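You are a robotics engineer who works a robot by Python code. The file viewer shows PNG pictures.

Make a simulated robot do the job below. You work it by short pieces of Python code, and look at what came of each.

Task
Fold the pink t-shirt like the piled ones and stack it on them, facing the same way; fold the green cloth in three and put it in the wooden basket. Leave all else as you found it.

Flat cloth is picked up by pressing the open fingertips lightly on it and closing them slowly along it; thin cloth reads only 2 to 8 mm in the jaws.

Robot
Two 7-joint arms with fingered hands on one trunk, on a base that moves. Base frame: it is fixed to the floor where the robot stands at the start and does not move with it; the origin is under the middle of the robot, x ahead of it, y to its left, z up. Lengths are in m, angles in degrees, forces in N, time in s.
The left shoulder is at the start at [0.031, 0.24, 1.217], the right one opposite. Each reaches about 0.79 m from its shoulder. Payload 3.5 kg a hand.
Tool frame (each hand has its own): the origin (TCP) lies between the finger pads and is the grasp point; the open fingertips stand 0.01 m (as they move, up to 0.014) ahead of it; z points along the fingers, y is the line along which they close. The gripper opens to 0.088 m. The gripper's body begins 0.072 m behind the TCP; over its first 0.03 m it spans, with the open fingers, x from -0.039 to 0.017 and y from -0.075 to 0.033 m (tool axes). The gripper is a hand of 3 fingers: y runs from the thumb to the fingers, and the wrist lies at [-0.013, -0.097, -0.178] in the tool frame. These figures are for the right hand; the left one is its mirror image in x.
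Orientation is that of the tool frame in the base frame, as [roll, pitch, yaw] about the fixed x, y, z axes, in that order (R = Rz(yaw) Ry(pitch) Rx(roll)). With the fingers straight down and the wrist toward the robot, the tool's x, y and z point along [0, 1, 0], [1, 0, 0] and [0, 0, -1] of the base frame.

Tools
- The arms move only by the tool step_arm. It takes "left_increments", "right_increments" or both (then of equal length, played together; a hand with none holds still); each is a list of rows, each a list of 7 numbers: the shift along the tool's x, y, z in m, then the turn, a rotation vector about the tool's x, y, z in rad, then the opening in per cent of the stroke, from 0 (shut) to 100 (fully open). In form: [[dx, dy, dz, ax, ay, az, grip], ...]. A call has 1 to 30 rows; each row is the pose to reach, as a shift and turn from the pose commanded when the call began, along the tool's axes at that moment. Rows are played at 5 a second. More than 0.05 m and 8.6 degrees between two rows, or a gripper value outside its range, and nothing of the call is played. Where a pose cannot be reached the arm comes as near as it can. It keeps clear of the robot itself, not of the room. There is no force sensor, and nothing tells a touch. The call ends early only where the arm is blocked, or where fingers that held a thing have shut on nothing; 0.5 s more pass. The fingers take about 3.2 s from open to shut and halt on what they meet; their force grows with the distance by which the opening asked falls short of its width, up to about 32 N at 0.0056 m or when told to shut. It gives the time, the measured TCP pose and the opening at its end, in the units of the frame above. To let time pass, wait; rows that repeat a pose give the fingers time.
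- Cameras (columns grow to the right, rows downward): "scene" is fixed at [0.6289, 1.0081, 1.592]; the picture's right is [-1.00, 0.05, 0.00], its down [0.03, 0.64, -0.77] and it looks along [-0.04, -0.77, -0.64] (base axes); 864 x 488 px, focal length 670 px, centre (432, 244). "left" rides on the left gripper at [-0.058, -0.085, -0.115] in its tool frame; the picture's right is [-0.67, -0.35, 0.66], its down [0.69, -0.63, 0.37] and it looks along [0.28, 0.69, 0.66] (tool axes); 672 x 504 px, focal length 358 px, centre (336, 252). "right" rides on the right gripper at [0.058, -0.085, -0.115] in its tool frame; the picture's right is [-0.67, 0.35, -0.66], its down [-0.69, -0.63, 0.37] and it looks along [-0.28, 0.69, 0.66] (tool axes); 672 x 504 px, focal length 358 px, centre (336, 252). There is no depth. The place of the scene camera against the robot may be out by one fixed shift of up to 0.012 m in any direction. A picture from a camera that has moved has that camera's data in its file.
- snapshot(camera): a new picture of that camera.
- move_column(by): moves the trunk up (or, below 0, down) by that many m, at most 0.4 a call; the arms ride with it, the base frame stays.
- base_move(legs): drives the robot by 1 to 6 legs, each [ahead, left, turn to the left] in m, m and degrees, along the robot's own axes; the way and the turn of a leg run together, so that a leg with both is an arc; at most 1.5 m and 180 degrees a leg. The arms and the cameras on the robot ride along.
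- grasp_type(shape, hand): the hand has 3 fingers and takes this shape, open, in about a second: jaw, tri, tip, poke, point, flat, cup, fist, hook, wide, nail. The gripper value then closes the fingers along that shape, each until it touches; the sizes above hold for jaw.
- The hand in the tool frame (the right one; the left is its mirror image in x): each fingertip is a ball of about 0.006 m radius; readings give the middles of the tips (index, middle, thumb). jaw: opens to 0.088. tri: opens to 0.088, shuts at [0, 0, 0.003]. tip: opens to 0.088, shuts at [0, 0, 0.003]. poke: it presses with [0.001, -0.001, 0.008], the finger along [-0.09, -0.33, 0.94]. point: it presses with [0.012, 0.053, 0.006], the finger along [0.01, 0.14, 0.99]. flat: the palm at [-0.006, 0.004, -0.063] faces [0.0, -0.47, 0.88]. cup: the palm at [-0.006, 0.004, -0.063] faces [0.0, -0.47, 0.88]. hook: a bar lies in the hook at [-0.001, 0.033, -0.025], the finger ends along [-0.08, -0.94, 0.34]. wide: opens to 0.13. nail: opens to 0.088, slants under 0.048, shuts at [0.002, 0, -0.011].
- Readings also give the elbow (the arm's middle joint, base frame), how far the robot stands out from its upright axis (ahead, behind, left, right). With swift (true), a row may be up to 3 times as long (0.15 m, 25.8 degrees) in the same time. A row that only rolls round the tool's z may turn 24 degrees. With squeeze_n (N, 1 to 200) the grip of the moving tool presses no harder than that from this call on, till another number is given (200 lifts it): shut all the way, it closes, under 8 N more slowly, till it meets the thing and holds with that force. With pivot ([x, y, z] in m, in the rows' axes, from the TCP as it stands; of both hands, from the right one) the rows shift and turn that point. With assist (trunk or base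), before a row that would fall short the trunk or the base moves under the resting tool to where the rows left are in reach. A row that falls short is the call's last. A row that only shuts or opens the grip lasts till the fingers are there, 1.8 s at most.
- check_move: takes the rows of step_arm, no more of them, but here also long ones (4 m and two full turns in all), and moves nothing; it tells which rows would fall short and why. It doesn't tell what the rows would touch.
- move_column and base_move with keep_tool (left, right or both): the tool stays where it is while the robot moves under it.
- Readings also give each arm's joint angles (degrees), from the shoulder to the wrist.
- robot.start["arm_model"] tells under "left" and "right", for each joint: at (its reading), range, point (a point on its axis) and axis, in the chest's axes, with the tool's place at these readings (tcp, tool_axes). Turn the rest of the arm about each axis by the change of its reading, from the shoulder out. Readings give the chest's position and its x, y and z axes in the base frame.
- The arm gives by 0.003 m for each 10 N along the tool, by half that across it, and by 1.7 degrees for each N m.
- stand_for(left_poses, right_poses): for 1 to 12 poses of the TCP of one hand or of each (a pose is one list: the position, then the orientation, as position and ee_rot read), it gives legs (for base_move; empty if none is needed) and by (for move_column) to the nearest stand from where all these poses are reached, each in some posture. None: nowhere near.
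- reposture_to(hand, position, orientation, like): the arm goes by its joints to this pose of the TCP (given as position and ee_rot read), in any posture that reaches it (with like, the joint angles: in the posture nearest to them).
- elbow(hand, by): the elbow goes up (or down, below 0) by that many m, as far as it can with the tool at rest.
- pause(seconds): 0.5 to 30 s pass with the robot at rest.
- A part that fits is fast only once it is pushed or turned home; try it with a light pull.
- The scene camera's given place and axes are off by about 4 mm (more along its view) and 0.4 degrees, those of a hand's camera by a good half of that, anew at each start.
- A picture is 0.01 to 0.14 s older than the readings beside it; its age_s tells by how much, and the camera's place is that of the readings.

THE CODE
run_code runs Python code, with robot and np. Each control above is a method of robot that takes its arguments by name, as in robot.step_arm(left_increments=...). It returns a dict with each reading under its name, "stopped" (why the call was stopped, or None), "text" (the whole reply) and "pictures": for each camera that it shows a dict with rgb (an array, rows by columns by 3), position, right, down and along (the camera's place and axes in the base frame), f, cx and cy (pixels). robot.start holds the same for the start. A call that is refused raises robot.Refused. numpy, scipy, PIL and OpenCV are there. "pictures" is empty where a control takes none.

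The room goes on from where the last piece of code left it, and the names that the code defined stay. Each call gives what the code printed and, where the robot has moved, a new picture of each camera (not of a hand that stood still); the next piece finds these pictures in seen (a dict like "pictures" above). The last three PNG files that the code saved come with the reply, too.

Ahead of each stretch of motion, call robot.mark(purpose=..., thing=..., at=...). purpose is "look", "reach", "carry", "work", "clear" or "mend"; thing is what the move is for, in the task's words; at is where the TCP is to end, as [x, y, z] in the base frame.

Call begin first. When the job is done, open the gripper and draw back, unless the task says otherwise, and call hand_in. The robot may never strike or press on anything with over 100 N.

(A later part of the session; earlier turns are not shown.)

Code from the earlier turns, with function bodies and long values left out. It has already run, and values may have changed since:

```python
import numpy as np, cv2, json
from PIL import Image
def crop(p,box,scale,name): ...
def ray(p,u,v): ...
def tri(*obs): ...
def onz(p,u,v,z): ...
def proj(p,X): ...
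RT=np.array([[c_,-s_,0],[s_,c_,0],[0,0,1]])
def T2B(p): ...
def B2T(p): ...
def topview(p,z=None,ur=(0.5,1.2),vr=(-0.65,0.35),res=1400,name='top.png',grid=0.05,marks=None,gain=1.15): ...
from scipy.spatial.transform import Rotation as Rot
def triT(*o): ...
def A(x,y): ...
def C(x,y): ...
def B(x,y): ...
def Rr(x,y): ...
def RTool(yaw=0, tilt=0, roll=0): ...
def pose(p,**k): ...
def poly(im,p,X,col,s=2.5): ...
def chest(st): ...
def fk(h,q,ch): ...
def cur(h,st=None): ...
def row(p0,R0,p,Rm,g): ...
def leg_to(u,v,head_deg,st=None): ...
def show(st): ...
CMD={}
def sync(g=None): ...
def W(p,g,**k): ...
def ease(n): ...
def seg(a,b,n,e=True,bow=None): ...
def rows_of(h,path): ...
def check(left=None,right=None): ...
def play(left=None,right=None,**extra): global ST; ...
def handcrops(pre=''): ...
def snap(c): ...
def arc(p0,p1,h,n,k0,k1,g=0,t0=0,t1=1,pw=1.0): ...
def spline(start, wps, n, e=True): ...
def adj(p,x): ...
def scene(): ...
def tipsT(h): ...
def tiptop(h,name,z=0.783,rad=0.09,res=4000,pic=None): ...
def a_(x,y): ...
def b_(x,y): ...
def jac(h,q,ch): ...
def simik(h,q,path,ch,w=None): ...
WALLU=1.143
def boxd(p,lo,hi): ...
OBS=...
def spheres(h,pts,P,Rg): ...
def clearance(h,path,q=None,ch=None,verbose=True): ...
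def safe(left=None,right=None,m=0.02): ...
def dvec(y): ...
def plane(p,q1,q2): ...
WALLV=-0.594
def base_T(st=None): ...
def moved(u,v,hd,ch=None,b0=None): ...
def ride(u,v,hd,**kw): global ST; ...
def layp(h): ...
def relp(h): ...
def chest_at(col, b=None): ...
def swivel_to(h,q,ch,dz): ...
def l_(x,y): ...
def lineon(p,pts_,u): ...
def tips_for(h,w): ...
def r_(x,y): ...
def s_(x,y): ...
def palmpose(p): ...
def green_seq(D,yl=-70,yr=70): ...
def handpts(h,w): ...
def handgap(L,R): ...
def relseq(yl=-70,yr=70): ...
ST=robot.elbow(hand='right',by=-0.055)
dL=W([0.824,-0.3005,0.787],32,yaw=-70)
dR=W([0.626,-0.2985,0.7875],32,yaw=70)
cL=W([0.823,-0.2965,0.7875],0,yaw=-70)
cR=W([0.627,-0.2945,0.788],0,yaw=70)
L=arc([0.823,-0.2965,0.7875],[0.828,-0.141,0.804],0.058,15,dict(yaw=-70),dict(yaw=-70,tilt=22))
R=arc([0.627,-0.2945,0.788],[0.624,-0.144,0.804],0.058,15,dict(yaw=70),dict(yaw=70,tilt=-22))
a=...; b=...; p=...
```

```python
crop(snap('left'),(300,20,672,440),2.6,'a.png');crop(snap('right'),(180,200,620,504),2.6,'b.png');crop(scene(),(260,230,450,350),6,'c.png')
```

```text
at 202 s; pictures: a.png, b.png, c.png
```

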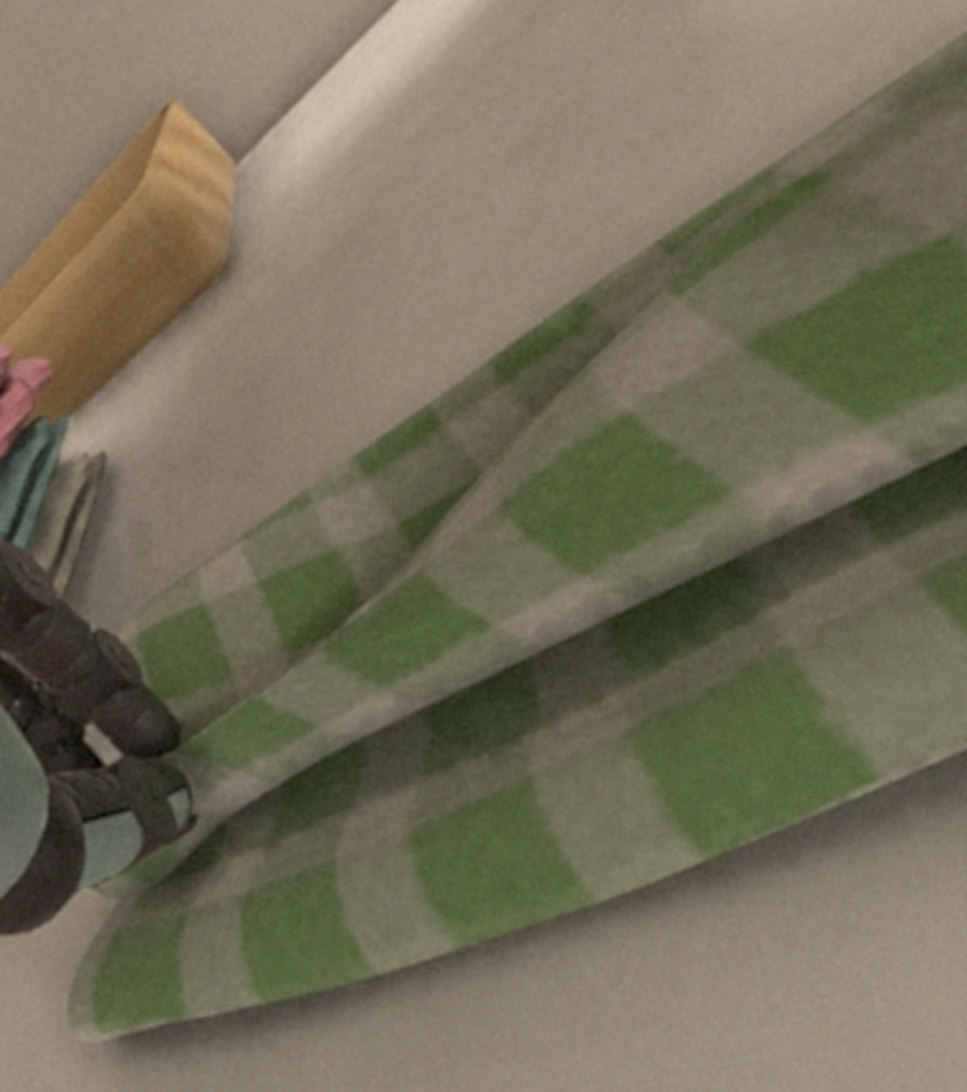

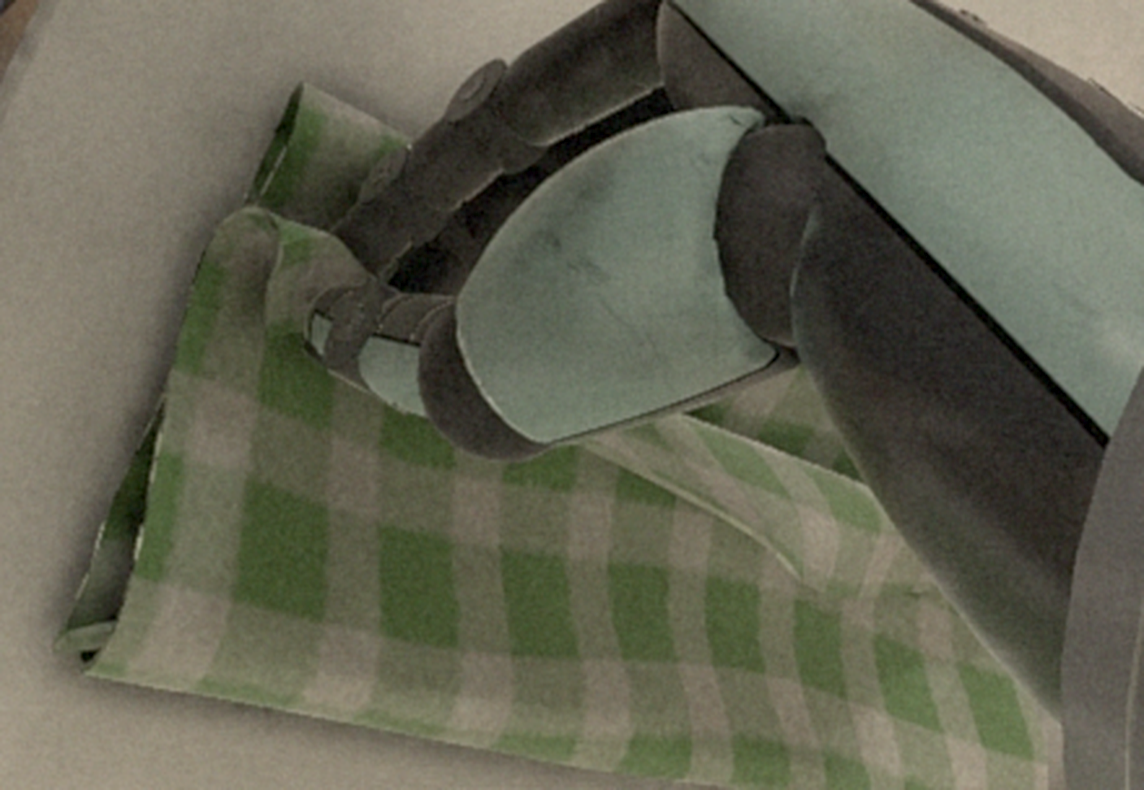

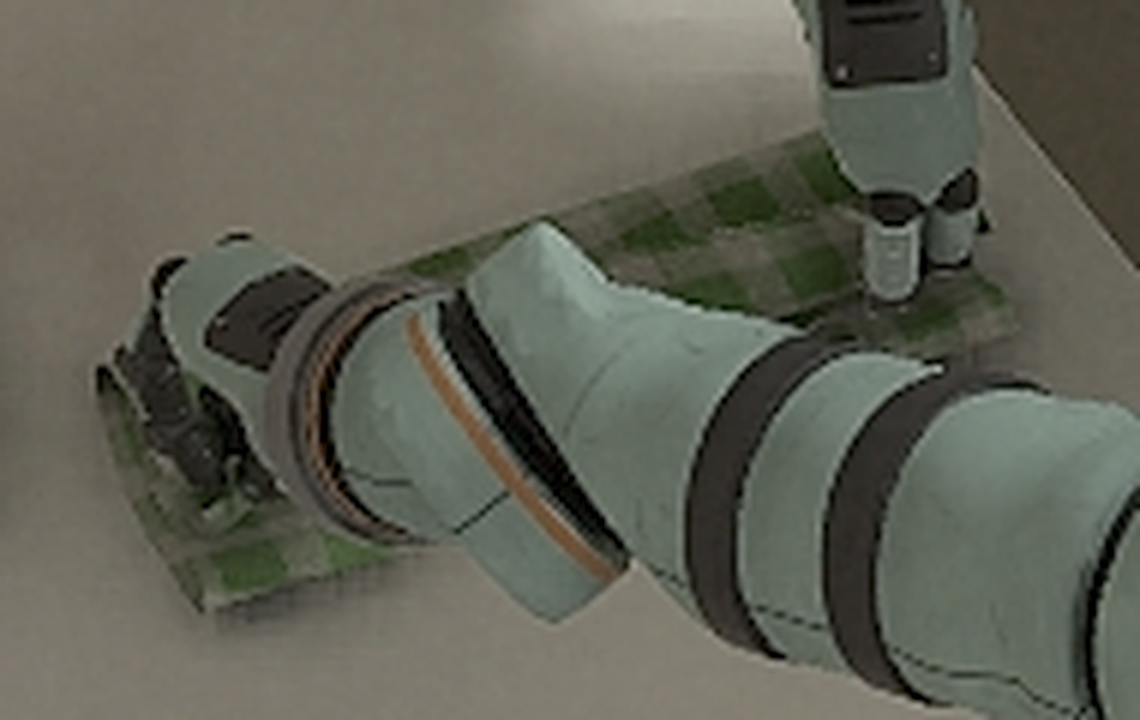

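```python
L=seg(CMD['left'],W([0.826,-0.134,0.8015],22,yaw=-70,tilt=12),4,e=False)
R=seg(CMD['right'],W([0.626,-0.136,0.8015],22,yaw=70,tilt=-12),4,e=False)
L+=spline(L[-1],[W([0.820,-0.112,0.7995],29,yaw=-70,tilt=2),W([0.814,-0.084,0.8005],32,yaw=-70),W([0.814,-0.068,0.83],34,yaw=-66)],9,e=False)
R+=spline(R[-1],[W([0.632,-0.114,0.7995],29,yaw=70,tilt=-2),W([0.638,-0.086,0.8005],32,yaw=70),W([0.636,-0.072,0.83],34,yaw=64)],9,e=False)
robot.mark(purpose='clear',thing='green cloth',at=list(T2B([0.636,-0.072,0.83])))
if safe(L,R):
    play(L,R);show(ST)
    p=scene();topview(p,z=0.788,ur=(0.54,0.9),vr=(-0.32,0.02),res=3000,name='s_top.png',grid=0.02)
    a=topview(snap('left'),z=0.787,ur=(0.56,0.9),vr=(-0.3,-0.0),res=2400,name=None,grid=0.02,marks=tipsT('left'))
    b=topview(snap('right'),z=0.787,ur=(0.56,0.9),vr=(-0.3,-0.0),res=2400,name=None,grid=0.02,marks=tipsT('right'))
    Image.fromarray(np.hstack([a,b])).save('tips.png')
```

```text
left clear: [(('palm', 'table'), np.float64(0.072), 0), (('flange', 'table'), np.float64(0.076), 0), (('cam', 'table'), np.float64(0.081), 0)] end q [ 61.  48. -74.  95.  77. -45.  18.] elbow [0.6684 0.2744 1.0904] ikerr 0.0002
right clear: [(('palm', 'table'), np.float64(0.097), 9), (('flange', 'table'), np.float64(0.102), 9), (('forearm', 'table'), np.float64(0.111), 9)] end q [ 25.  13. -46. 114.  60. -94.  17.] elbow [ 0.4293 -0.3699  0.91  ] ikerr 0.0002
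every row is in reach
left err mm [ 0.7  0.8 -0.3] tips [[-0.0053, 0.0201, 0.0044], [0.0094, 0.0197, 0.003], [0.0005, -0.021, 0.0031]]
right err mm [-0.3 -0.2 -0.9] tips [[0.0045, 0.0203, 0.0039], [-0.0089, 0.021, 0.0026], [0.0001, -0.0212, 0.0032]]
left T [ 0.8147 -0.0672  0.8297] rot [-180.0, 0.1, 47.8] w 0.0274 elbow [0.6664 0.2748 1.093 ] q [61.5, 48.2, -73.6, 95.3, 77.4, -44.5, 17.6]
right T [ 0.6357 -0.0722  0.8291] rot [-179.9, 0.1, 178.4] w 0.0285 elbow [ 0.4284 -0.3714  0.911 ] q [24.7, 13.2, -46.3, 114.5, 60.3, -94.4, 17.6]
base [ 0.3122 -0.0736] -9.417143631504317 chest [ 0.315  -0.0698  1.1891] t 205.6 stopped None
at 206 s; pictures: scene, right, left, s_top.png, tips.png
```

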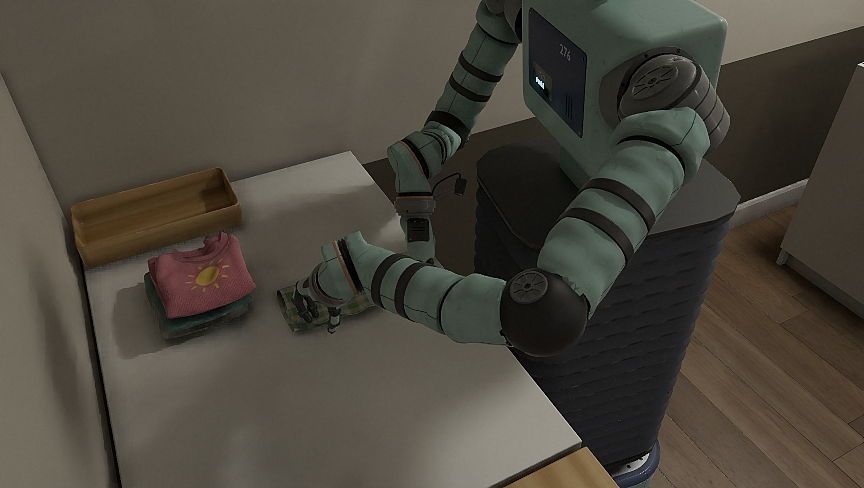

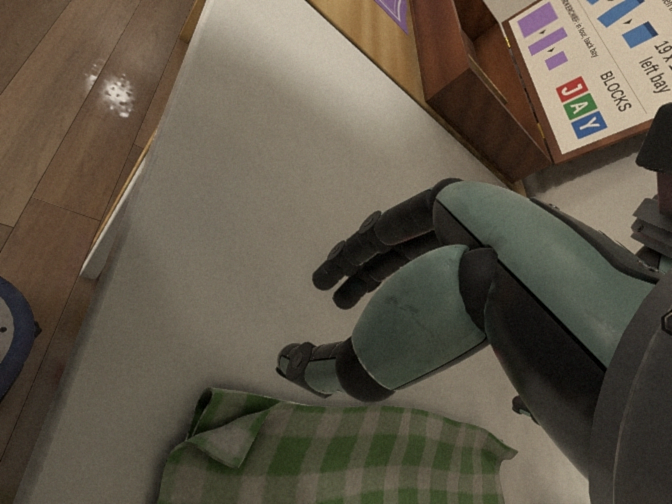

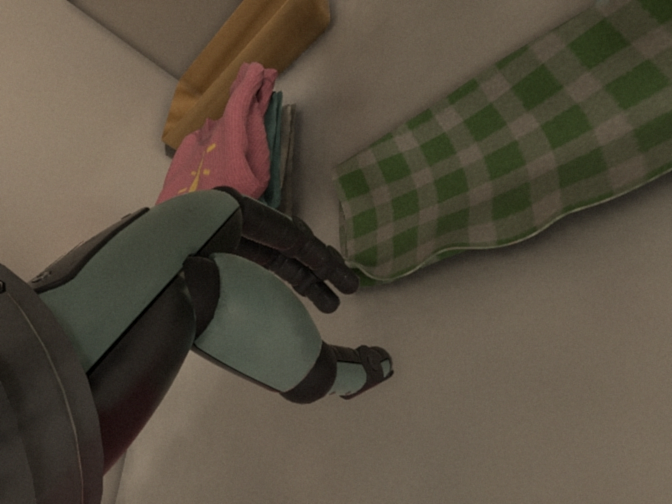

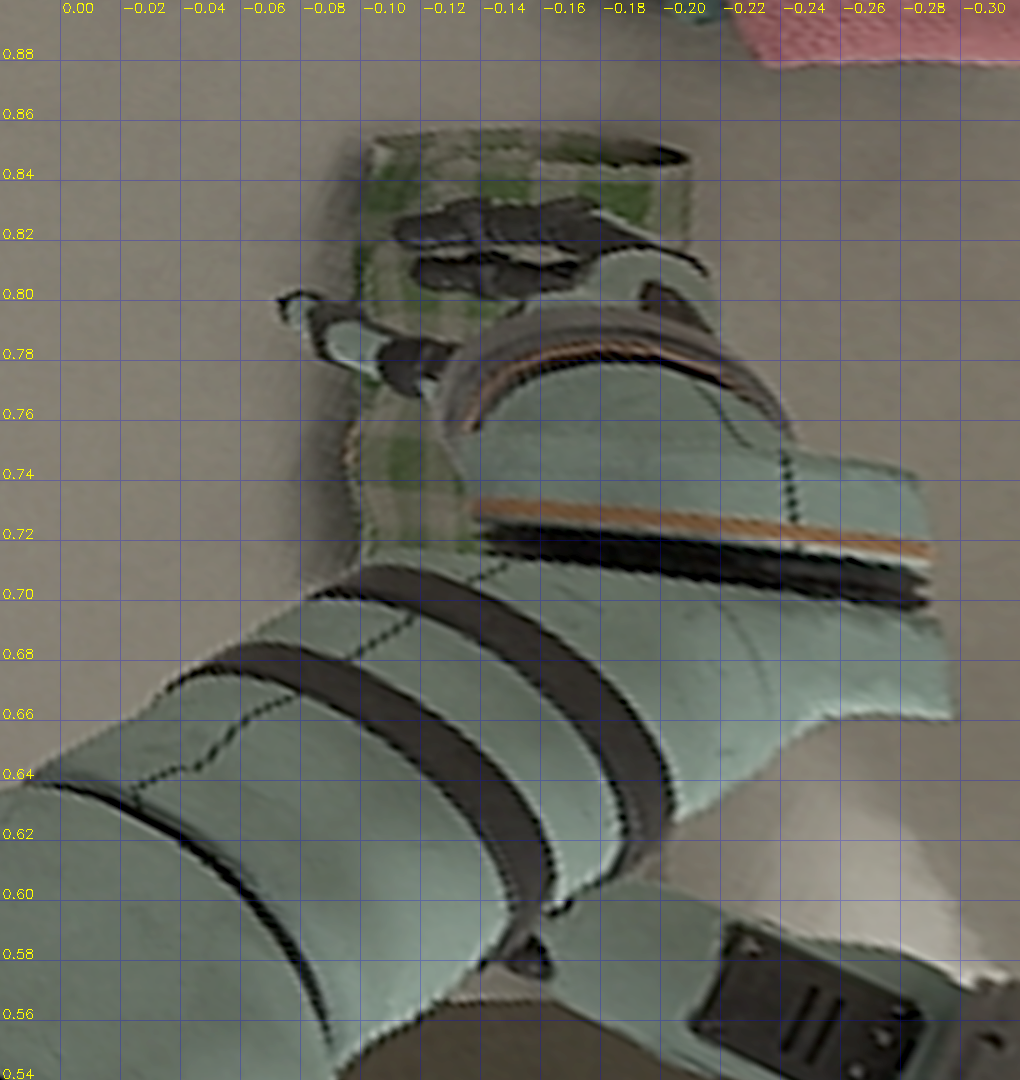

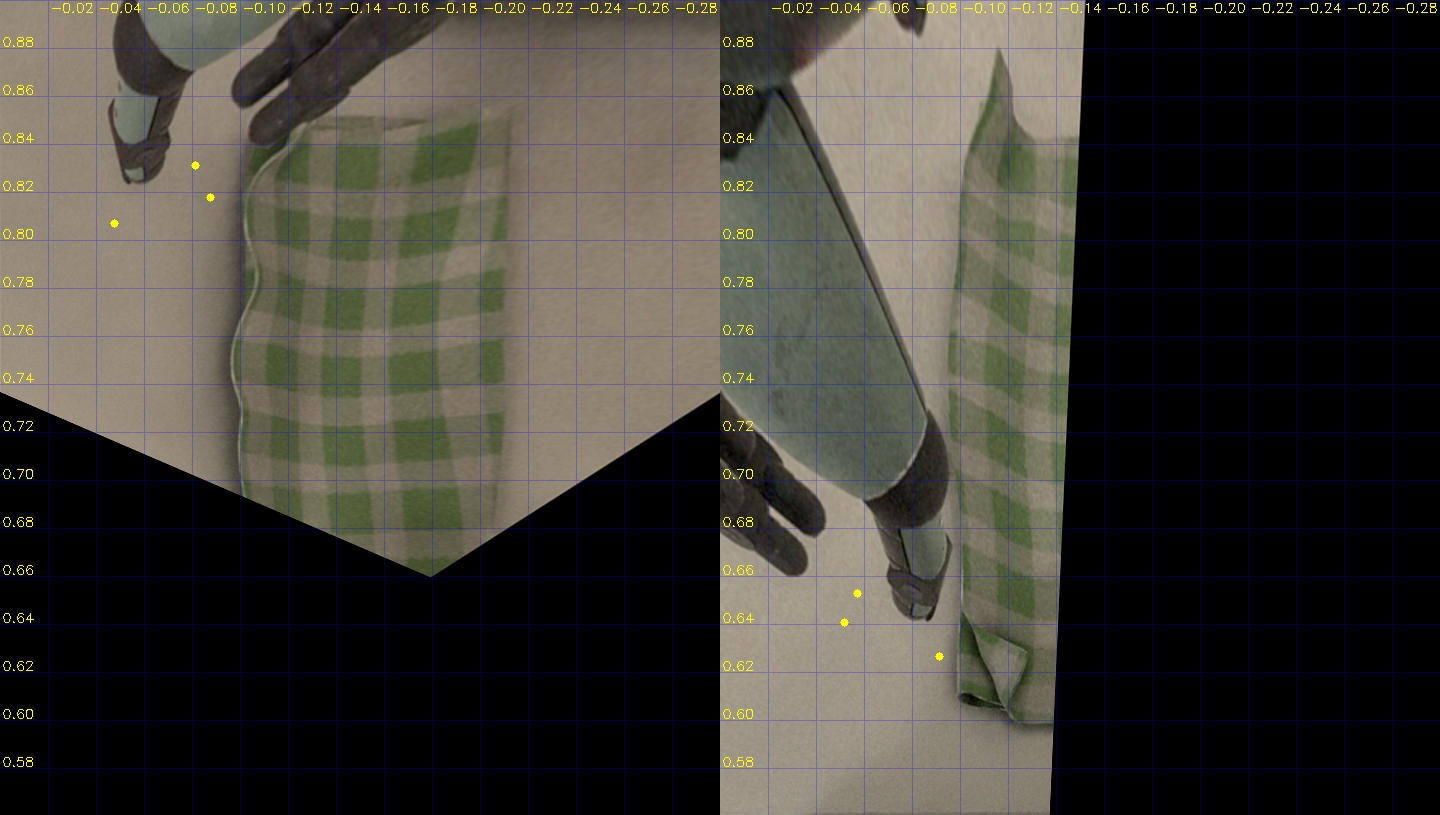

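```python
pr=snap('right');crop(pr,(140,350,360,504),5,'a.png')
topview(p,z=0.834,ur=(0.8,1.18),vr=(-0.64,-0.36),res=3000,name='b.png',grid=0.02)
AM=robot.start['arm_model']
for h in ('left','right'):
    P,Rm,pts=fk(h,ST[h+'_joint angles'],chest(ST))
    print(h,[B2T(x).round(3) for x in pts],np.linalg.norm(pts[3]-pts[1]),np.linalg.norm(pts[5]-pts[3]),np.linalg.norm(pts[6]-pts[5]),np.linalg.norm(P-pts[5]))
    print(Rm.T@(pts[5]-P),Rm.T@(pts[6]-P))
print(WALLU,WALLV)
```

```text
left [array([0.381, 0.095, 1.186]), array([0.41 , 0.155, 1.194]), array([0.484, 0.199, 1.166]), array([0.668, 0.275, 1.093]), array([0.723, 0.204, 1.06 ]), array([0.786, 0.027, 1.01 ]), array([ 0.8  , -0.003,  0.966])] 0.3025261787503606 0.28726355555027744 0.0549958684545042 0.20286944048977723
[ 0.0127 -0.097  -0.1778] [ 0.0126 -0.0638 -0.1339]
right [array([ 0.324, -0.247,  1.187]), array([ 0.321, -0.314,  1.188]), array([ 0.347, -0.337,  1.104]), array([ 0.429, -0.371,  0.911]), array([ 0.496, -0.304,  0.926]), array([ 0.603, -0.164,  1.009]), array([ 0.618, -0.134,  0.965])] 0.30255250121575383 0.287284144838945 0.05500269006311677 0.20293435018579603
[-0.0126 -0.0969 -0.1779] [-0.0127 -0.0638 -0.1339]
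1.143 -0.594
at 206 s; pictures: a.png, b.png
```

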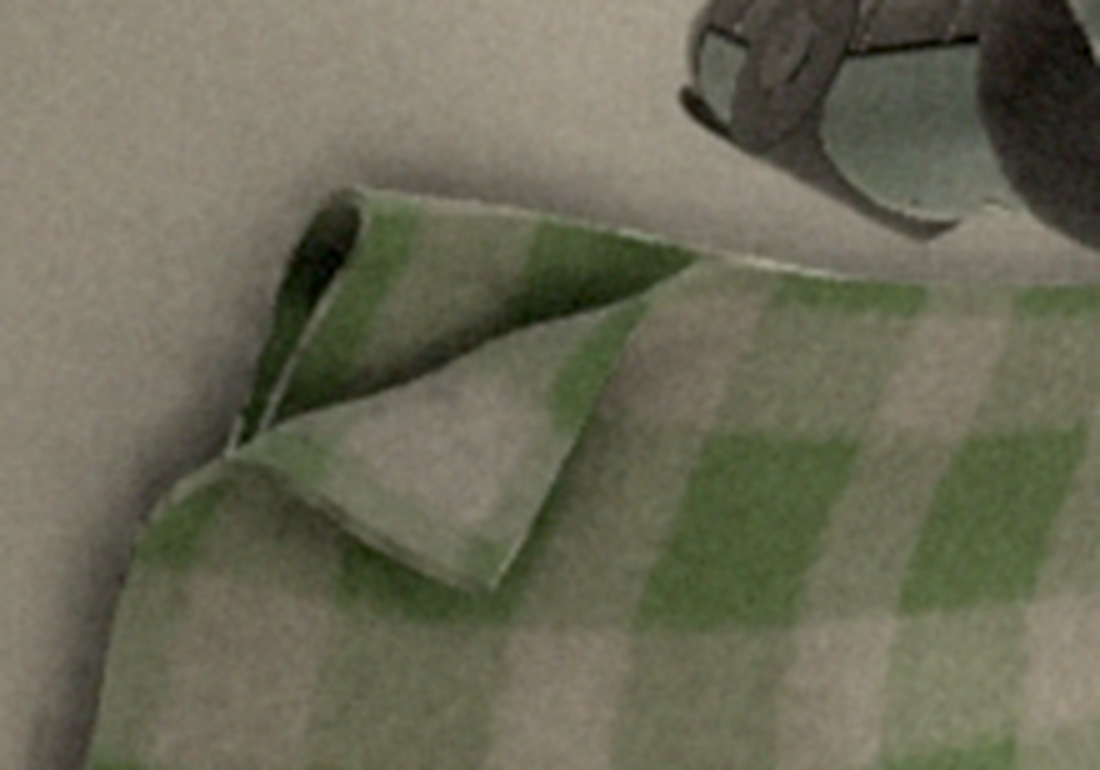

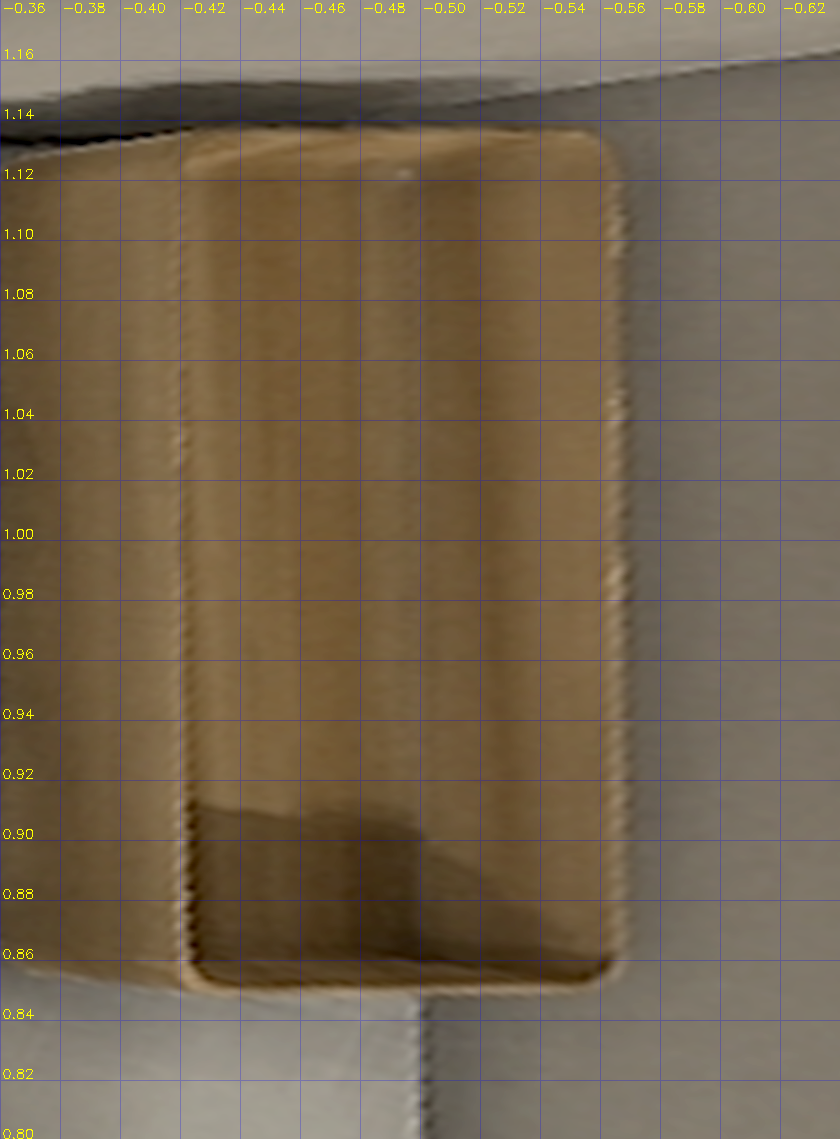

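```python
def shoulder(h,ch):
    return B2T(fk(h,ST[h+'_joint angles'],ch)[2][1])
def wrist(h,w):
    return B2T(w[0]+w[1]@np.array([0.0127 if h=='left' else -0.0127,-0.097,-0.178]))
def bell(u,v,hd,a=0.21,b=0.165,r=0.05):
    c,s=np.cos(np.radians(hd)),np.sin(np.radians(hd))
    return u+(a-r)*abs(c)+(b-r)*abs(s)+r
for col in (-0.06,-0.10,-0.14,-0.18):
  for hd in (-15,-25,-35,-45):
    u=0.545-(bell(0,0,hd))
    ch=chest_at(col,(u,0,hd));sR=shoulder('right',ch)
    v=-0.50-sR[1]
    ch=chest_at(col,(u,v,hd));sL=shoulder('left',ch);sR=shoulder('right',ch)
    dl=[np.linalg.norm(wrist('left',W([1.10,-0.495,0.80],0,yaw=y,tilt=t))-sL) for y,t in ((-30,15),(-30,25),(-40,25))]
    dr=np.linalg.norm(wrist('right',W([0.885,-0.495,0.80],0,yaw=0,tilt=0))-sR)
    print(col,hd,round(u,3),round(v,3),sL.round(3),sR.round(3),np.round(dl,3),round(dr,3))
r=robot.stand_for(left_poses=[list(T2B([1.10,-0.495,0.80]))+list(Rot.from_matrix(RTool(yaw=-30,tilt=22)).as_euler('xyz',degrees=True))],right_poses=[list(T2B([0.885,-0.495,0.80]))+list(Rot.from_matrix(RTool(yaw=0,tilt=0)).as_euler('xyz',degrees=True))])
print(r['text'] if r else r)
```

```text
-0.06 -15 0.311 -0.252 [ 0.444 -0.042  1.159] [ 0.31  -0.5    1.152] [0.691 0.677 0.68 ] 0.508
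-0.06 -25 0.301 -0.256 [ 0.469 -0.072  1.159] [ 0.258 -0.5    1.152] [0.655 0.642 0.645] 0.558
-0.06 -35 0.298 -0.267 [ 0.495 -0.115  1.159] [ 0.213 -0.5    1.152] [0.612 0.6   0.605] 0.601
-0.06 -45 0.301 -0.285 [ 0.521 -0.17   1.159] [ 0.176 -0.5    1.152] [0.566 0.555 0.561] 0.636
-0.1 -15 0.311 -0.248 [ 0.458 -0.042  1.114] [ 0.324 -0.5    1.108] [0.667 0.652 0.654] 0.482
-0.1 -25 0.301 -0.25 [ 0.482 -0.072  1.114] [ 0.271 -0.5    1.108] [0.631 0.616 0.619] 0.533
-0.1 -35 0.298 -0.259 [ 0.507 -0.115  1.114] [ 0.225 -0.5    1.108] [0.588 0.574 0.579] 0.578
-0.1 -45 0.301 -0.275 [ 0.531 -0.17   1.114] [ 0.186 -0.5    1.108] [0.542 0.529 0.535] 0.616
-0.14 -15 0.311 -0.244 [ 0.472 -0.042  1.069] [ 0.338 -0.5    1.064] [0.646 0.629 0.631] 0.458
-0.14 -25 0.301 -0.244 [ 0.495 -0.072  1.069] [ 0.284 -0.5    1.064] [0.61  0.593 0.596] 0.511
-0.14 -35 0.298 -0.251 [ 0.519 -0.115  1.069] [ 0.236 -0.5    1.064] [0.567 0.551 0.555] 0.558
-0.14 -45 0.301 -0.265 [ 0.542 -0.17   1.069] [ 0.196 -0.5    1.064] [0.521 0.505 0.511] 0.598
-0.18 -15 0.311 -0.241 [ 0.486 -0.042  1.025] [ 0.352 -0.5    1.02 ] [0.628 0.609 0.611] 0.438
-0.18 -25 0.301 -0.238 [ 0.508 -0.072  1.025] [ 0.297 -0.5    1.02 ] [0.592 0.573 0.576] 0.493
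-0.18 -35 0.298 -0.242 [ 0.531 -0.115  1.025] [ 0.248 -0.5    1.02 ] [0.55  0.531 0.535] 0.542
-0.18 -45 0.301 -0.255 [ 0.552 -0.17   1.025] [ 0.206 -0.5    1.02 ] [0.503 0.485 0.491] 0.583
legs: [[0.075, -0.15, 0.0], [0.0, 0.0, -15.0]]
by: -0.2
at 206 s; pictures: scene
```

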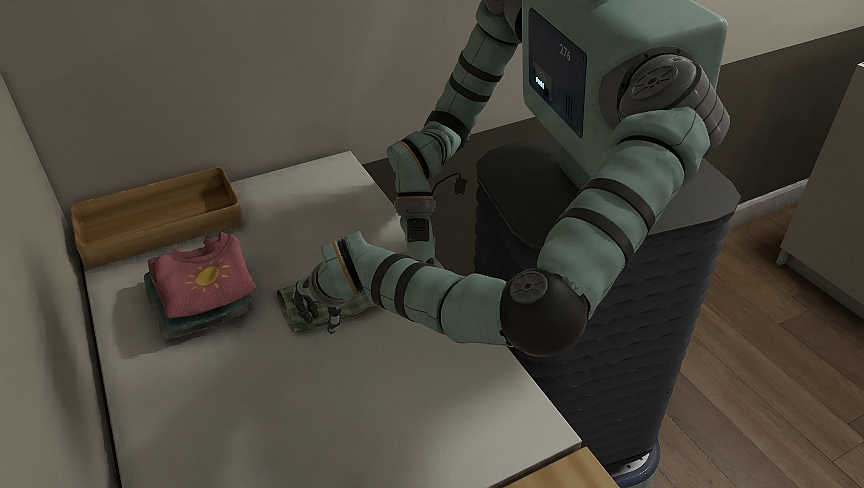

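```python
from scipy.optimize import minimize
def hsph(h,w):
    sg=1 if h=='right' else -1;y=0.0065+w[2]/100*0.0435
    S=[('tipf',[0.005,y,0.003],0.007),('tipf',[-0.009,y,0.003],0.007),('tipt',[0,-y,0.003],0.007),
       ('fmid',[-0.002,y+0.012,-0.02],0.015),('fkn',[-0.002,0.026+0.4*y,-0.046],0.018),('mcp',[-0.002,0.015,-0.078],0.022),
       ('tmid',[0,-(y+0.006),-0.02],0.010),('tmid',[0,-(0.016+0.6*y),-0.035],0.011),('tkn',[0,-0.024-0.3*y,-0.052],0.014),('tbase',[0,-0.03,-0.08],0.018),
       ('palm',[-0.005,-0.025,-0.105],0.03),('flange',[-0.013,-0.064,-0.134],0.047),('wrist',[-0.013,-0.097,-0.178],0.058),('cam',[0.062,-0.092,-0.122],0.025)]
    C=np.array([s[1] for s in S])*np.array([sg,1,1])
    return [s[0] for s in S],(w[0]+C@w[1].T)@RT,np.array([s[2] for s in S])
print(hsph('left',CMD['left'])[1][0],B2T(CMD['left'][0]))
BW={'bL':([0.848,-0.429,0.78],[1.136,-0.424,0.834]),'bR':([0.848,-0.573,0.78],[1.136,-0.568,0.834]),'bN':([0.848,-0.573,0.78],[0.854,-0.424,0.834]),'bF':([1.13,-0.573,0.78],[1.136,-0.424,0.834]),
    'pile':([0.878,-0.35,0.78],[1.045,-0.165,0.857]),'table':OBS['table']}
def bd(C,b):
    return np.linalg.norm(np.maximum(np.maximum(np.array(b[0])-C,C-np.array(b[1])),0),axis=1)
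def body(h,w,sh,el):
    n,C,r=hsph(h,w);wr=C[12]
    ex=[('forearm',wr+(el-wr)*f,0.055) for f in (0.25,0.5,0.75)]+[('elbow',el,0.058)]+[('upper',el+(sh-el)*f,0.055) for f in (0.33,0.66)]+[('shoulder',sh,0.075)]
    return n+[e[0] for e in ex],np.vstack([C,[e[1] for e in ex]]),np.r_[r,[e[2] for e in ex]]
def gaps(bl,br):
    G={}
    for h,(n,C,r) in (('L',bl),('R',br)):
        D={k:bd(C,b)-r for k,b in BW.items()};D['wallR']=C[:,1]-WALLV-r;D['wallB']=WALLU-C[:,0]-r
        for k,d in D.items():
            for i,nm in enumerate(n):
                if k=='table' and i<7: continue
                key=(h,nm,k);G[key]=min(G.get(key,9),d[i])
    D=np.linalg.norm(bl[1][:,None]-br[1][None],axis=2)-bl[2][:,None]-br[2][None]
    i,j=np.unravel_index(D.argmin(),D.shape);G[('LR',bl[0][i],br[0][j])]=D.min()
    return G
def elbow_of(sh,wr,phi):
    d=wr-sh;l=min(np.linalg.norm(d),0.5895);e=d/np.linalg.norm(d)
    a=(0.3025**2-0.2873**2+l*l)/(2*l);rr=np.sqrt(max(0.3025**2-a*a,0))
    dn=np.array([0,0,-1.])+e*e[2];dn/=np.linalg.norm(dn);lf=np.cross(dn,e)*-1
    return sh+a*e+rr*(np.cos(phi)*dn+np.sin(phi)*lf)
def evalx(x,zL=0.803,zR=0.803,uL=1.087,uR=0.893,verbose=False):
    v,hd,col,yl,tl,rl,yr,tr,rr_,pl_,pr_=x
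    u=0.542-bell(0,0,hd);ch=chest_at(col,(u,v,hd));sL=shoulder('left',ch);sR=shoulder('right',ch)
    wl=W([uL,-0.492,zL],18,yaw=yl,tilt=tl,roll=rl);wr_=W([uR,-0.495,zR],18,yaw=yr,tilt=tr,roll=rr_)
    WL=wrist('left',wl);WR=wrist('right',wr_)
    G=gaps(body('left',wl,sL,elbow_of(sL,WL,pl_)),body('right',wr_,sR,elbow_of(sR,WR,pr_)))
    G2={k:(g*2.5 if k[1] in('tipf','tipt','tmid','fmid','tkn','fkn') and k[0]!='LR' else g) for k,g in G.items()}
    G2[('reachL',)]=(0.585-np.linalg.norm(WL-sL))*1.5;G2[('reachR',)]=(0.585-np.linalg.norm(WR-sR))*1.5
    if verbose: print(round(u,3),np.round(x,3),[(k,round(float(g),3)) for k,g in sorted(G2.items(),key=lambda t:t[1])[:8]])
    g=np.array(list(G2.values()));return np.log(np.exp(-g*400).sum())/400+2e-6*(rl**2+rr_**2+yr**2+(yl+30)**2*0.5)
sc=np.array([0.02,5,0.03,10,8,8,10,8,8,0.5,0.5])
for kw in (dict(),dict(zL=0.82,zR=0.815,uL=1.083,uR=0.892)):
    x0=np.array([-0.235,-35,-0.15,-45,15,0,0,0,0,0.5,0])
    lo=np.array([-0.3,-50,-0.2,-65,-10,-30,-40,-20,-30,-1.5,-1.5]);hi=np.array([-0.1,-15,-0.05,-10,40,30,40,30,30,1.5,1.5])
    r=minimize(lambda y:evalx(x0+y*sc,**kw),np.zeros(11),method='L-BFGS-B',bounds=list(zip((lo-x0)/sc,(hi-x0)/sc)),options=dict(maxiter=60,eps=1e-3))
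    evalx(x0+r.x*sc,verbose=True,**kw)
```

```text
[ 0.8181 -0.0895  0.827 ] [ 0.814 -0.068  0.83 ]
0.295 [ -0.22  -31.944  -0.2   -50.236  13.234   7.313 -31.588 -12.782   7.731   1.5     0.637] [(('R', 'tmid', 'bN'), 0.033), (('L', 'tbase', 'bL'), 0.033), (('reachL',), 0.035), (('reachR',), 0.035), (('LR', 'cam', 'mcp'), 0.035), (('R', 'shoulder', 'wallR'), 0.036), (('L', 'fmid', 'bF'), 0.037), (('L', 'cam', 'bL'), 0.038)]
0.296 [ -0.213 -30.634  -0.2   -47.237  18.42    1.565 -36.991 -13.531   7.262   1.5     0.105] [(('R', 'tmid', 'bN'), 0.037), (('L', 'tbase', 'bL'), 0.04), (('LR', 'wrist', 'cam'), 0.041), (('reachL',), 0.041), (('reachR',), 0.042), (('R', 'shoulder', 'wallR'), 0.042), (('R', 'wrist', 'wallR'), 0.045), (('L', 'mcp', 'wallB'), 0.045)]
at 206 s; pictures: none, as the robot has not moved
```

```python
def simrep(tag,qs,Ls,Rs,ch,verbose=True,n=4):
    oL=simik('left',qs['left'],Ls,ch);oR=simik('right',qs['right'],Rs,ch);worst={}
    for i,(a,b,wl,wr) in enumerate(zip(oL,oR,Ls,Rs)):
        G=gaps(body('left',wl,a[1][1],a[1][3]),body('right',wr,b[1][1],b[1][3]))
        for k,g in G.items():
            if g<worst.get(k,(9,0))[0]: worst[k]=(g,i)
    if verbose:
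        print(tag,[(k,round(float(v[0]),3),v[1]) for k,v in sorted(worst.items(),key=lambda t:t[1][0])[:n]])
        for h,o in (('left',oL),('right',oR)):
            Q=np.array([x[0] for x in o]);rg=np.array(AM[h]['range']);m=np.minimum(Q-rg[:,0],rg[:,1]-Q).min(0)
            print('   ',h,'q',Q[-1].round(),'lim',m.argmin()+1,m.min().round(),'elbow',o[-1][1][3].round(3),'err',round(max(x[2] for x in o),4))
    return {'left':oL[-1][0],'right':oR[-1][0]}
def chain(stand=(0.295,-0.222,-33),col=-0.17,cl=([0.95,0.02,1.04],-5,15),cr=([0.775,-0.055,1.04],10,5),fin=((-42,14,5),(-18,-8,6))):
    ch=chest(ST);qs={h:ST[h+'_joint angles'] for h in ('left','right')}
    a=W([0.812,-0.155,0.79],0,yaw=-20);b=W([0.605,-0.155,0.79],0,yaw=-8)
    qs=simrep('pinch',qs,seg(CMD['left'],a,8),seg(CMD['right'],b,8),ch)
    c=W(cl[0],0,yaw=cl[1],tilt=cl[2]);d=W(cr[0],0,yaw=cr[1],tilt=cr[2])
    qs=simrep('lift',qs,spline(a,[W([0.82,-0.13,0.92],0,yaw=-17,tilt=5),c],10),spline(b,[W([0.625,-0.14,0.92],0,yaw=-4),d],10),ch)
    b0=np.array(base_T())
    for t in (0.33,0.66,1):
        s=b0+(np.array(stand)-b0)*t;ch2,f,Rz=moved(*s)
        c2=(f(c[0]),Rz@c[1],0);d2=(f(d[0]),Rz@d[1],0)
        simrep('ride %.2f '%t+str(B2T(c2[0]).round(3))+str(B2T(d2[0]).round(3)),qs,[c2],[d2],ch2,n=2)
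    for t in (0.33,0.66,1):
        cc=-0.03+(col+0.03)*t;ch3=chest_at(cc,stand);dz=np.array([0,0,cc+0.03])
        c3=(c2[0]+dz,c2[1],0);d3=(d2[0]+dz,d2[1],0)
        qs=simrep('col',qs,[c3,c3],[d3,d3],ch3,verbose=t==1)
    kl=dict(zip(('yaw','tilt','roll'),fin[0]));kr=dict(zip(('yaw','tilt','roll'),fin[1]))
    e=[W([1.08,-0.492,0.89],0,**{**kl,'yaw':kl['yaw']+8}),W([1.087,-0.492,0.805],15,**kl)];g=[W([0.897,-0.495,0.89],0,**{**kr,'tilt':3}),W([0.893,-0.495,0.805],15,**kr)]
    qs=simrep('over',qs,seg(c3,e[0],6),seg(d3,g[0],6),ch3,n=6)
    qs=simrep('down',qs,seg(e[0],e[1],6),seg(g[0],g[1],6),ch3,n=9)
chain()
```

```text
pinch [(('L', 'fkn', 'pile'), 0.02, 7), (('L', 'mcp', 'pile'), 0.031, 7), (('L', 'tmid', 'table'), 0.032, 7), (('R', 'tmid', 'table'), 0.032, 7)]
    left q [ 54.  22. -66.  85.  42. -81.  90.] lim 2 45.0 elbow [0.648 0.164 1.008] err 0.0
    right q [ -6.   2. -45. 122.   1. -99.  66.] lim 4 21.0 elbow [ 0.272 -0.297  0.887] err 0.0
lift [(('LR', 'cam', 'mcp'), 0.003, 9), (('L', 'fkn', 'pile'), 0.021, 0), (('L', 'fmid', 'pile'), 0.033, 0), (('L', 'mcp', 'pile'), 0.042, 0)]
    left q [ 61.  49. -42. 101.  59. -94.  86.] lim 4 34.0 elbow [0.671 0.283 1.111] err 0.0
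    right q [  42.  -36.  -13.  103.   14. -125.   44.] lim 2 -14.0 elbow [ 0.477 -0.135  0.998] err 0.0001
ride 0.33 [ 0.951 -0.116  1.04 ][ 0.768 -0.167  1.04 ] [(('LR', 'cam', 'mcp'), 0.003, 0), (('R', 'shoulder', 'wallR'), 0.157, 0)]
    left q [ 61.  49. -42. 101.  59. -94.  86.] lim 4 43.0 elbow [0.71  0.182 1.111] err 0.0
    right q [  42.  -36.  -13.  103.   14. -125.   44.] lim 2 -13.0 elbow [ 0.462 -0.206  0.998] err 0.0
ride 0.66 [ 0.94  -0.253  1.04 ][ 0.752 -0.278  1.04 ] [(('LR', 'cam', 'mcp'), 0.003, 0), (('R', 'shoulder', 'wallR'), 0.112, 0)]
    left q [ 61.  49. -42. 101.  59. -94.  86.] lim 4 43.0 elbow [0.742 0.076 1.111] err 0.0
    right q [  42.  -36.  -13.  103.   14. -125.   44.] lim 2 -13.0 elbow [ 0.443 -0.275  0.998] err 0.0
ride 1.00 [ 0.917 -0.391  1.04 ][ 0.727 -0.39   1.04 ] [(('LR', 'cam', 'mcp'), 0.003, 0), (('R', 'shoulder', 'wallR'), 0.071, 0)]
    left q [ 61.  49. -42. 101.  59. -94.  86.] lim 4 43.0 elbow [ 0.767 -0.038  1.111] err 0.0
    right q [  42.  -36.  -13.  103.   14. -125.   44.] lim 2 -13.0 elbow [ 0.422 -0.344  0.998] err 0.0
col [(('LR', 'cam', 'mcp'), 0.003, 0), (('R', 'shoulder', 'wallR'), 0.037, 1), (('L', 'tipt', 'pile'), 0.048, 0), (('L', 'tipf', 'pile'), 0.049, 0)]
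    left q [  66.   57.  -35.  116.   65. -105.   95.] lim 4 28.0 elbow [ 0.808 -0.042  0.953] err 0.0
    right q [  44.  -41.  -20.  112.    9. -132.   45.] lim 2 -18.0 elbow [ 0.442 -0.336  0.843] err 0.0
over [(('LR', 'cam', 'mcp'), -0.002, 5), (('L', 'fkn', 'wallB'), 0.032, 5), (('R', 'shoulder', 'wallR'), 0.035, 4), (('L', 'fmid', 'wallB'), 0.037, 5), (('R', 'wrist', 'wallR'), 0.044, 5), (('L', 'tipf', 'wallB'), 0.045, 5)]
    left q [ 87.  36. -42.  53.  55. -69.  50.] lim 4 34.0 elbow [ 0.805 -0.183  0.991] err 0.0001
    right q [  81.  -20.   10.   67.   18. -103.   44.] lim 2 -17.0 elbow [ 0.54  -0.464  0.915] err 0.0001
down [(('LR', 'cam', 'mcp'), -0.0, 0), (('R', 'tmid', 'bN'), 0.011, 5), (('L', 'fmid', 'bF'), 0.013, 5), (('R', 'tkn', 'bN'), 0.018, 5), (('R', 'tipt', 'bN'), 0.019, 5), (('L', 'fkn', 'bF'), 0.02, 5), (('L', 'tipf', 'bF'), 0.02, 5), (('L', 'fkn', 'wallB'), 0.025, 5), (('L', 'fmid', 'wallB'), 0.026, 5)]
    left q [ 81.  34. -44.  45.  55. -51.  34.] lim 4 43.0 elbow [ 0.797 -0.183  0.958] err 0.0003
    right q [ 81. -18.  11.  52.  19. -98.  44.] lim 2 4.0 elbow [ 0.54  -0.476  0.914] err 0.0003
at 206 s; pictures: none, as the robot has not moved
```

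```python
for col_lo in (-0.15,-0.18):
  for kw in (dict(zL=0.808,zR=0.808,uL=1.085,uR=0.895),dict(zL=0.822,zR=0.82,uL=1.083,uR=0.892)):
    x0=np.array([-0.225,-33,col_lo,-20,12,-20,-5,-3,0,0.5,0])
    lo=np.array([-0.3,-50,col_lo,-25,-10,-35,-18,-20,-15,-1,-0.3]);hi=np.array([-0.1,-15,-0.05,0,40,30,15,30,15,1,0.05])
    r=minimize(lambda y:evalx(x0+y*sc,**kw),np.zeros(11),method='L-BFGS-B',bounds=list(zip((lo-x0)/sc,(hi-x0)/sc)),options=dict(maxiter=60,eps=1e-3))
    evalx(x0+r.x*sc,verbose=True,**kw)
```

```text
0.295 [ -0.231 -32.457  -0.15  -25.     17.127 -14.631 -18.     -5.266   8.529   1.      0.05 ] [(('L', 'fmid', 'bF'), 0.023), (('LR', 'cam', 'mcp'), 0.025), (('R', 'tmid', 'bN'), 0.027), (('L', 'tbase', 'bL'), 0.027), (('R', 'wrist', 'wallR'), 0.029), (('L', 'flange', 'bL'), 0.031), (('L', 'wrist', 'pile'), 0.031), (('L', 'forearm', 'pile'), 0.032)]
0.295 [ -0.23  -31.873  -0.15  -25.     16.992 -18.665 -18.     -6.716   5.81    0.995   0.05 ] [(('R', 'tmid', 'bN'), 0.03), (('LR', 'cam', 'mcp'), 0.032), (('L', 'mcp', 'wallB'), 0.033), (('reachR',), 0.034), (('reachL',), 0.034), (('R', 'shoulder', 'wallR'), 0.034), (('L', 'fmid', 'bF'), 0.034), (('L', 'flange', 'pile'), 0.035)]
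0.295 [ -0.227 -32.432  -0.156 -25.     17.038 -14.622 -18.     -5.431   8.494   1.      0.05 ] [(('L', 'fmid', 'bF'), 0.023), (('LR', 'cam', 'mcp'), 0.025), (('L', 'tbase', 'bL'), 0.027), (('R', 'tmid', 'bN'), 0.028), (('R', 'wrist', 'wallR'), 0.029), (('L', 'flange', 'bL'), 0.031), (('L', 'forearm', 'pile'), 0.031), (('L', 'wrist', 'pile'), 0.031)]
0.296 [ -0.22  -31.106  -0.173 -25.     16.028 -18.882 -18.     -9.111   4.975   1.      0.05 ] [(('L', 'mcp', 'wallB'), 0.032), (('LR', 'cam', 'mcp'), 0.032), (('R', 'tmid', 'bN'), 0.033), (('L', 'fmid', 'bF'), 0.033), (('R', 'wrist', 'wallR'), 0.035), (('L', 'forearm', 'pile'), 0.036), (('L', 'flange', 'pile'), 0.036), (('reachL',), 0.037)]
at 206 s; pictures: none, as the robot has not moved
```

```python
def WT(h,pt,g,**k):
    # pose with the thumb tip's centre at pt (table frame)
    Rm=RTool(**k);y=0.0065+g/100*0.0435
    return (T2B(pt)-Rm@np.array([0,-y,0.0025]),Rm,g)
kb=dict(yaw=15,tilt=14)
hR=WT('right',[0.643,-0.147,0.813],42,**kb)
hL=W([0.806,-0.150,0.832],42,yaw=-20)
L=spline(CMD['left'],[hL],11);R=spline(CMD['right'],[hR],11)
qs={h:ST[h+'_joint angles'] for h in ('left','right')}
simrep('a',qs,L,R,chest(ST))
robot.mark(purpose='reach',thing='green cloth',at=list(hR[0]))
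if safe(L,R):
    play(L,R);show(ST)
    pr2=snap('right');crop(pr2,(180,220,420,460),4,'a.png')
    a=topview(snap('left'),z=0.789,ur=(0.56,0.92),vr=(-0.28,-0.04),res=2600,name=None,grid=0.02,marks=tipsT('left'))
    b=topview(pr2,z=0.789,ur=(0.56,0.92),vr=(-0.28,-0.04),res=2600,name=None,grid=0.02,marks=tipsT('right'))
    Image.fromarray(np.hstack([a,b])).save('tips.png')
```

```text
a [(('LR', 'cam', 'mcp'), 0.017, 6), (('L', 'fmid', 'pile'), 0.022, 10), (('L', 'fkn', 'pile'), 0.025, 10), (('L', 'tipf', 'pile'), 0.041, 10)]
    left q [ 58.  26. -66.  93.  49. -88.  94.] lim 4 46.0 elbow [0.663 0.176 1.03 ] err 0.0
    right q [  1.   8. -41. 122.   9. -76.  40.] lim 4 22.0 elbow [ 0.306 -0.337  0.885] err 0.0
left clear: [(('palm', 'table'), np.float64(0.126), 0), (('flange', 'table'), np.float64(0.132), 0), (('palm', 'pile'), np.float64(0.14), 10)] end q [ 58.  26. -66.  93.  49. -88.  94.] elbow [0.6627 0.176  1.0296] ikerr 0.0
right clear: [(('palm', 'table'), np.float64(0.099), 10), (('flange', 'table'), np.float64(0.104), 10), (('cam', 'table'), np.float64(0.112), 10)] end q [  1.   8. -41. 122.   9. -76.  40.] elbow [ 0.306  -0.3372  0.8851] ikerr 0.0
every row is in reach
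left err mm [0.3 0.3 0. ] tips [[-0.0049, 0.024, 0.0044], [0.0089, 0.0232, 0.0037], [-0.0007, -0.0255, 0.0038]]
right err mm [ 0.2  0.  -0.9] tips [[0.0059, 0.0239, 0.0045], [-0.009, 0.0243, 0.0033], [-0.0005, -0.025, 0.0017]]
left T [ 0.8063 -0.1497  0.832 ] rot [-179.9, 0.2, 94.0] w 0.0348 elbow [0.6623 0.178  1.032 ] q [58.0, 26.3, -66.6, 94.1, 49.1, -87.5, 94.4]
right T [ 0.6658 -0.1409  0.8205] rot [166.0, 0.1, 129.4] w 0.0348 elbow [ 0.3176 -0.3567  0.887 ] q [4.0, 11.8, -43.2, 122.4, 9.8, -77.5, 45.6]
base [ 0.3122 -0.0736] -9.417143631504317 chest [ 0.3144 -0.0703  1.1888] t 208.9 stopped None
at 209 s; pictures: scene, right, left, a.png, tips.png
```

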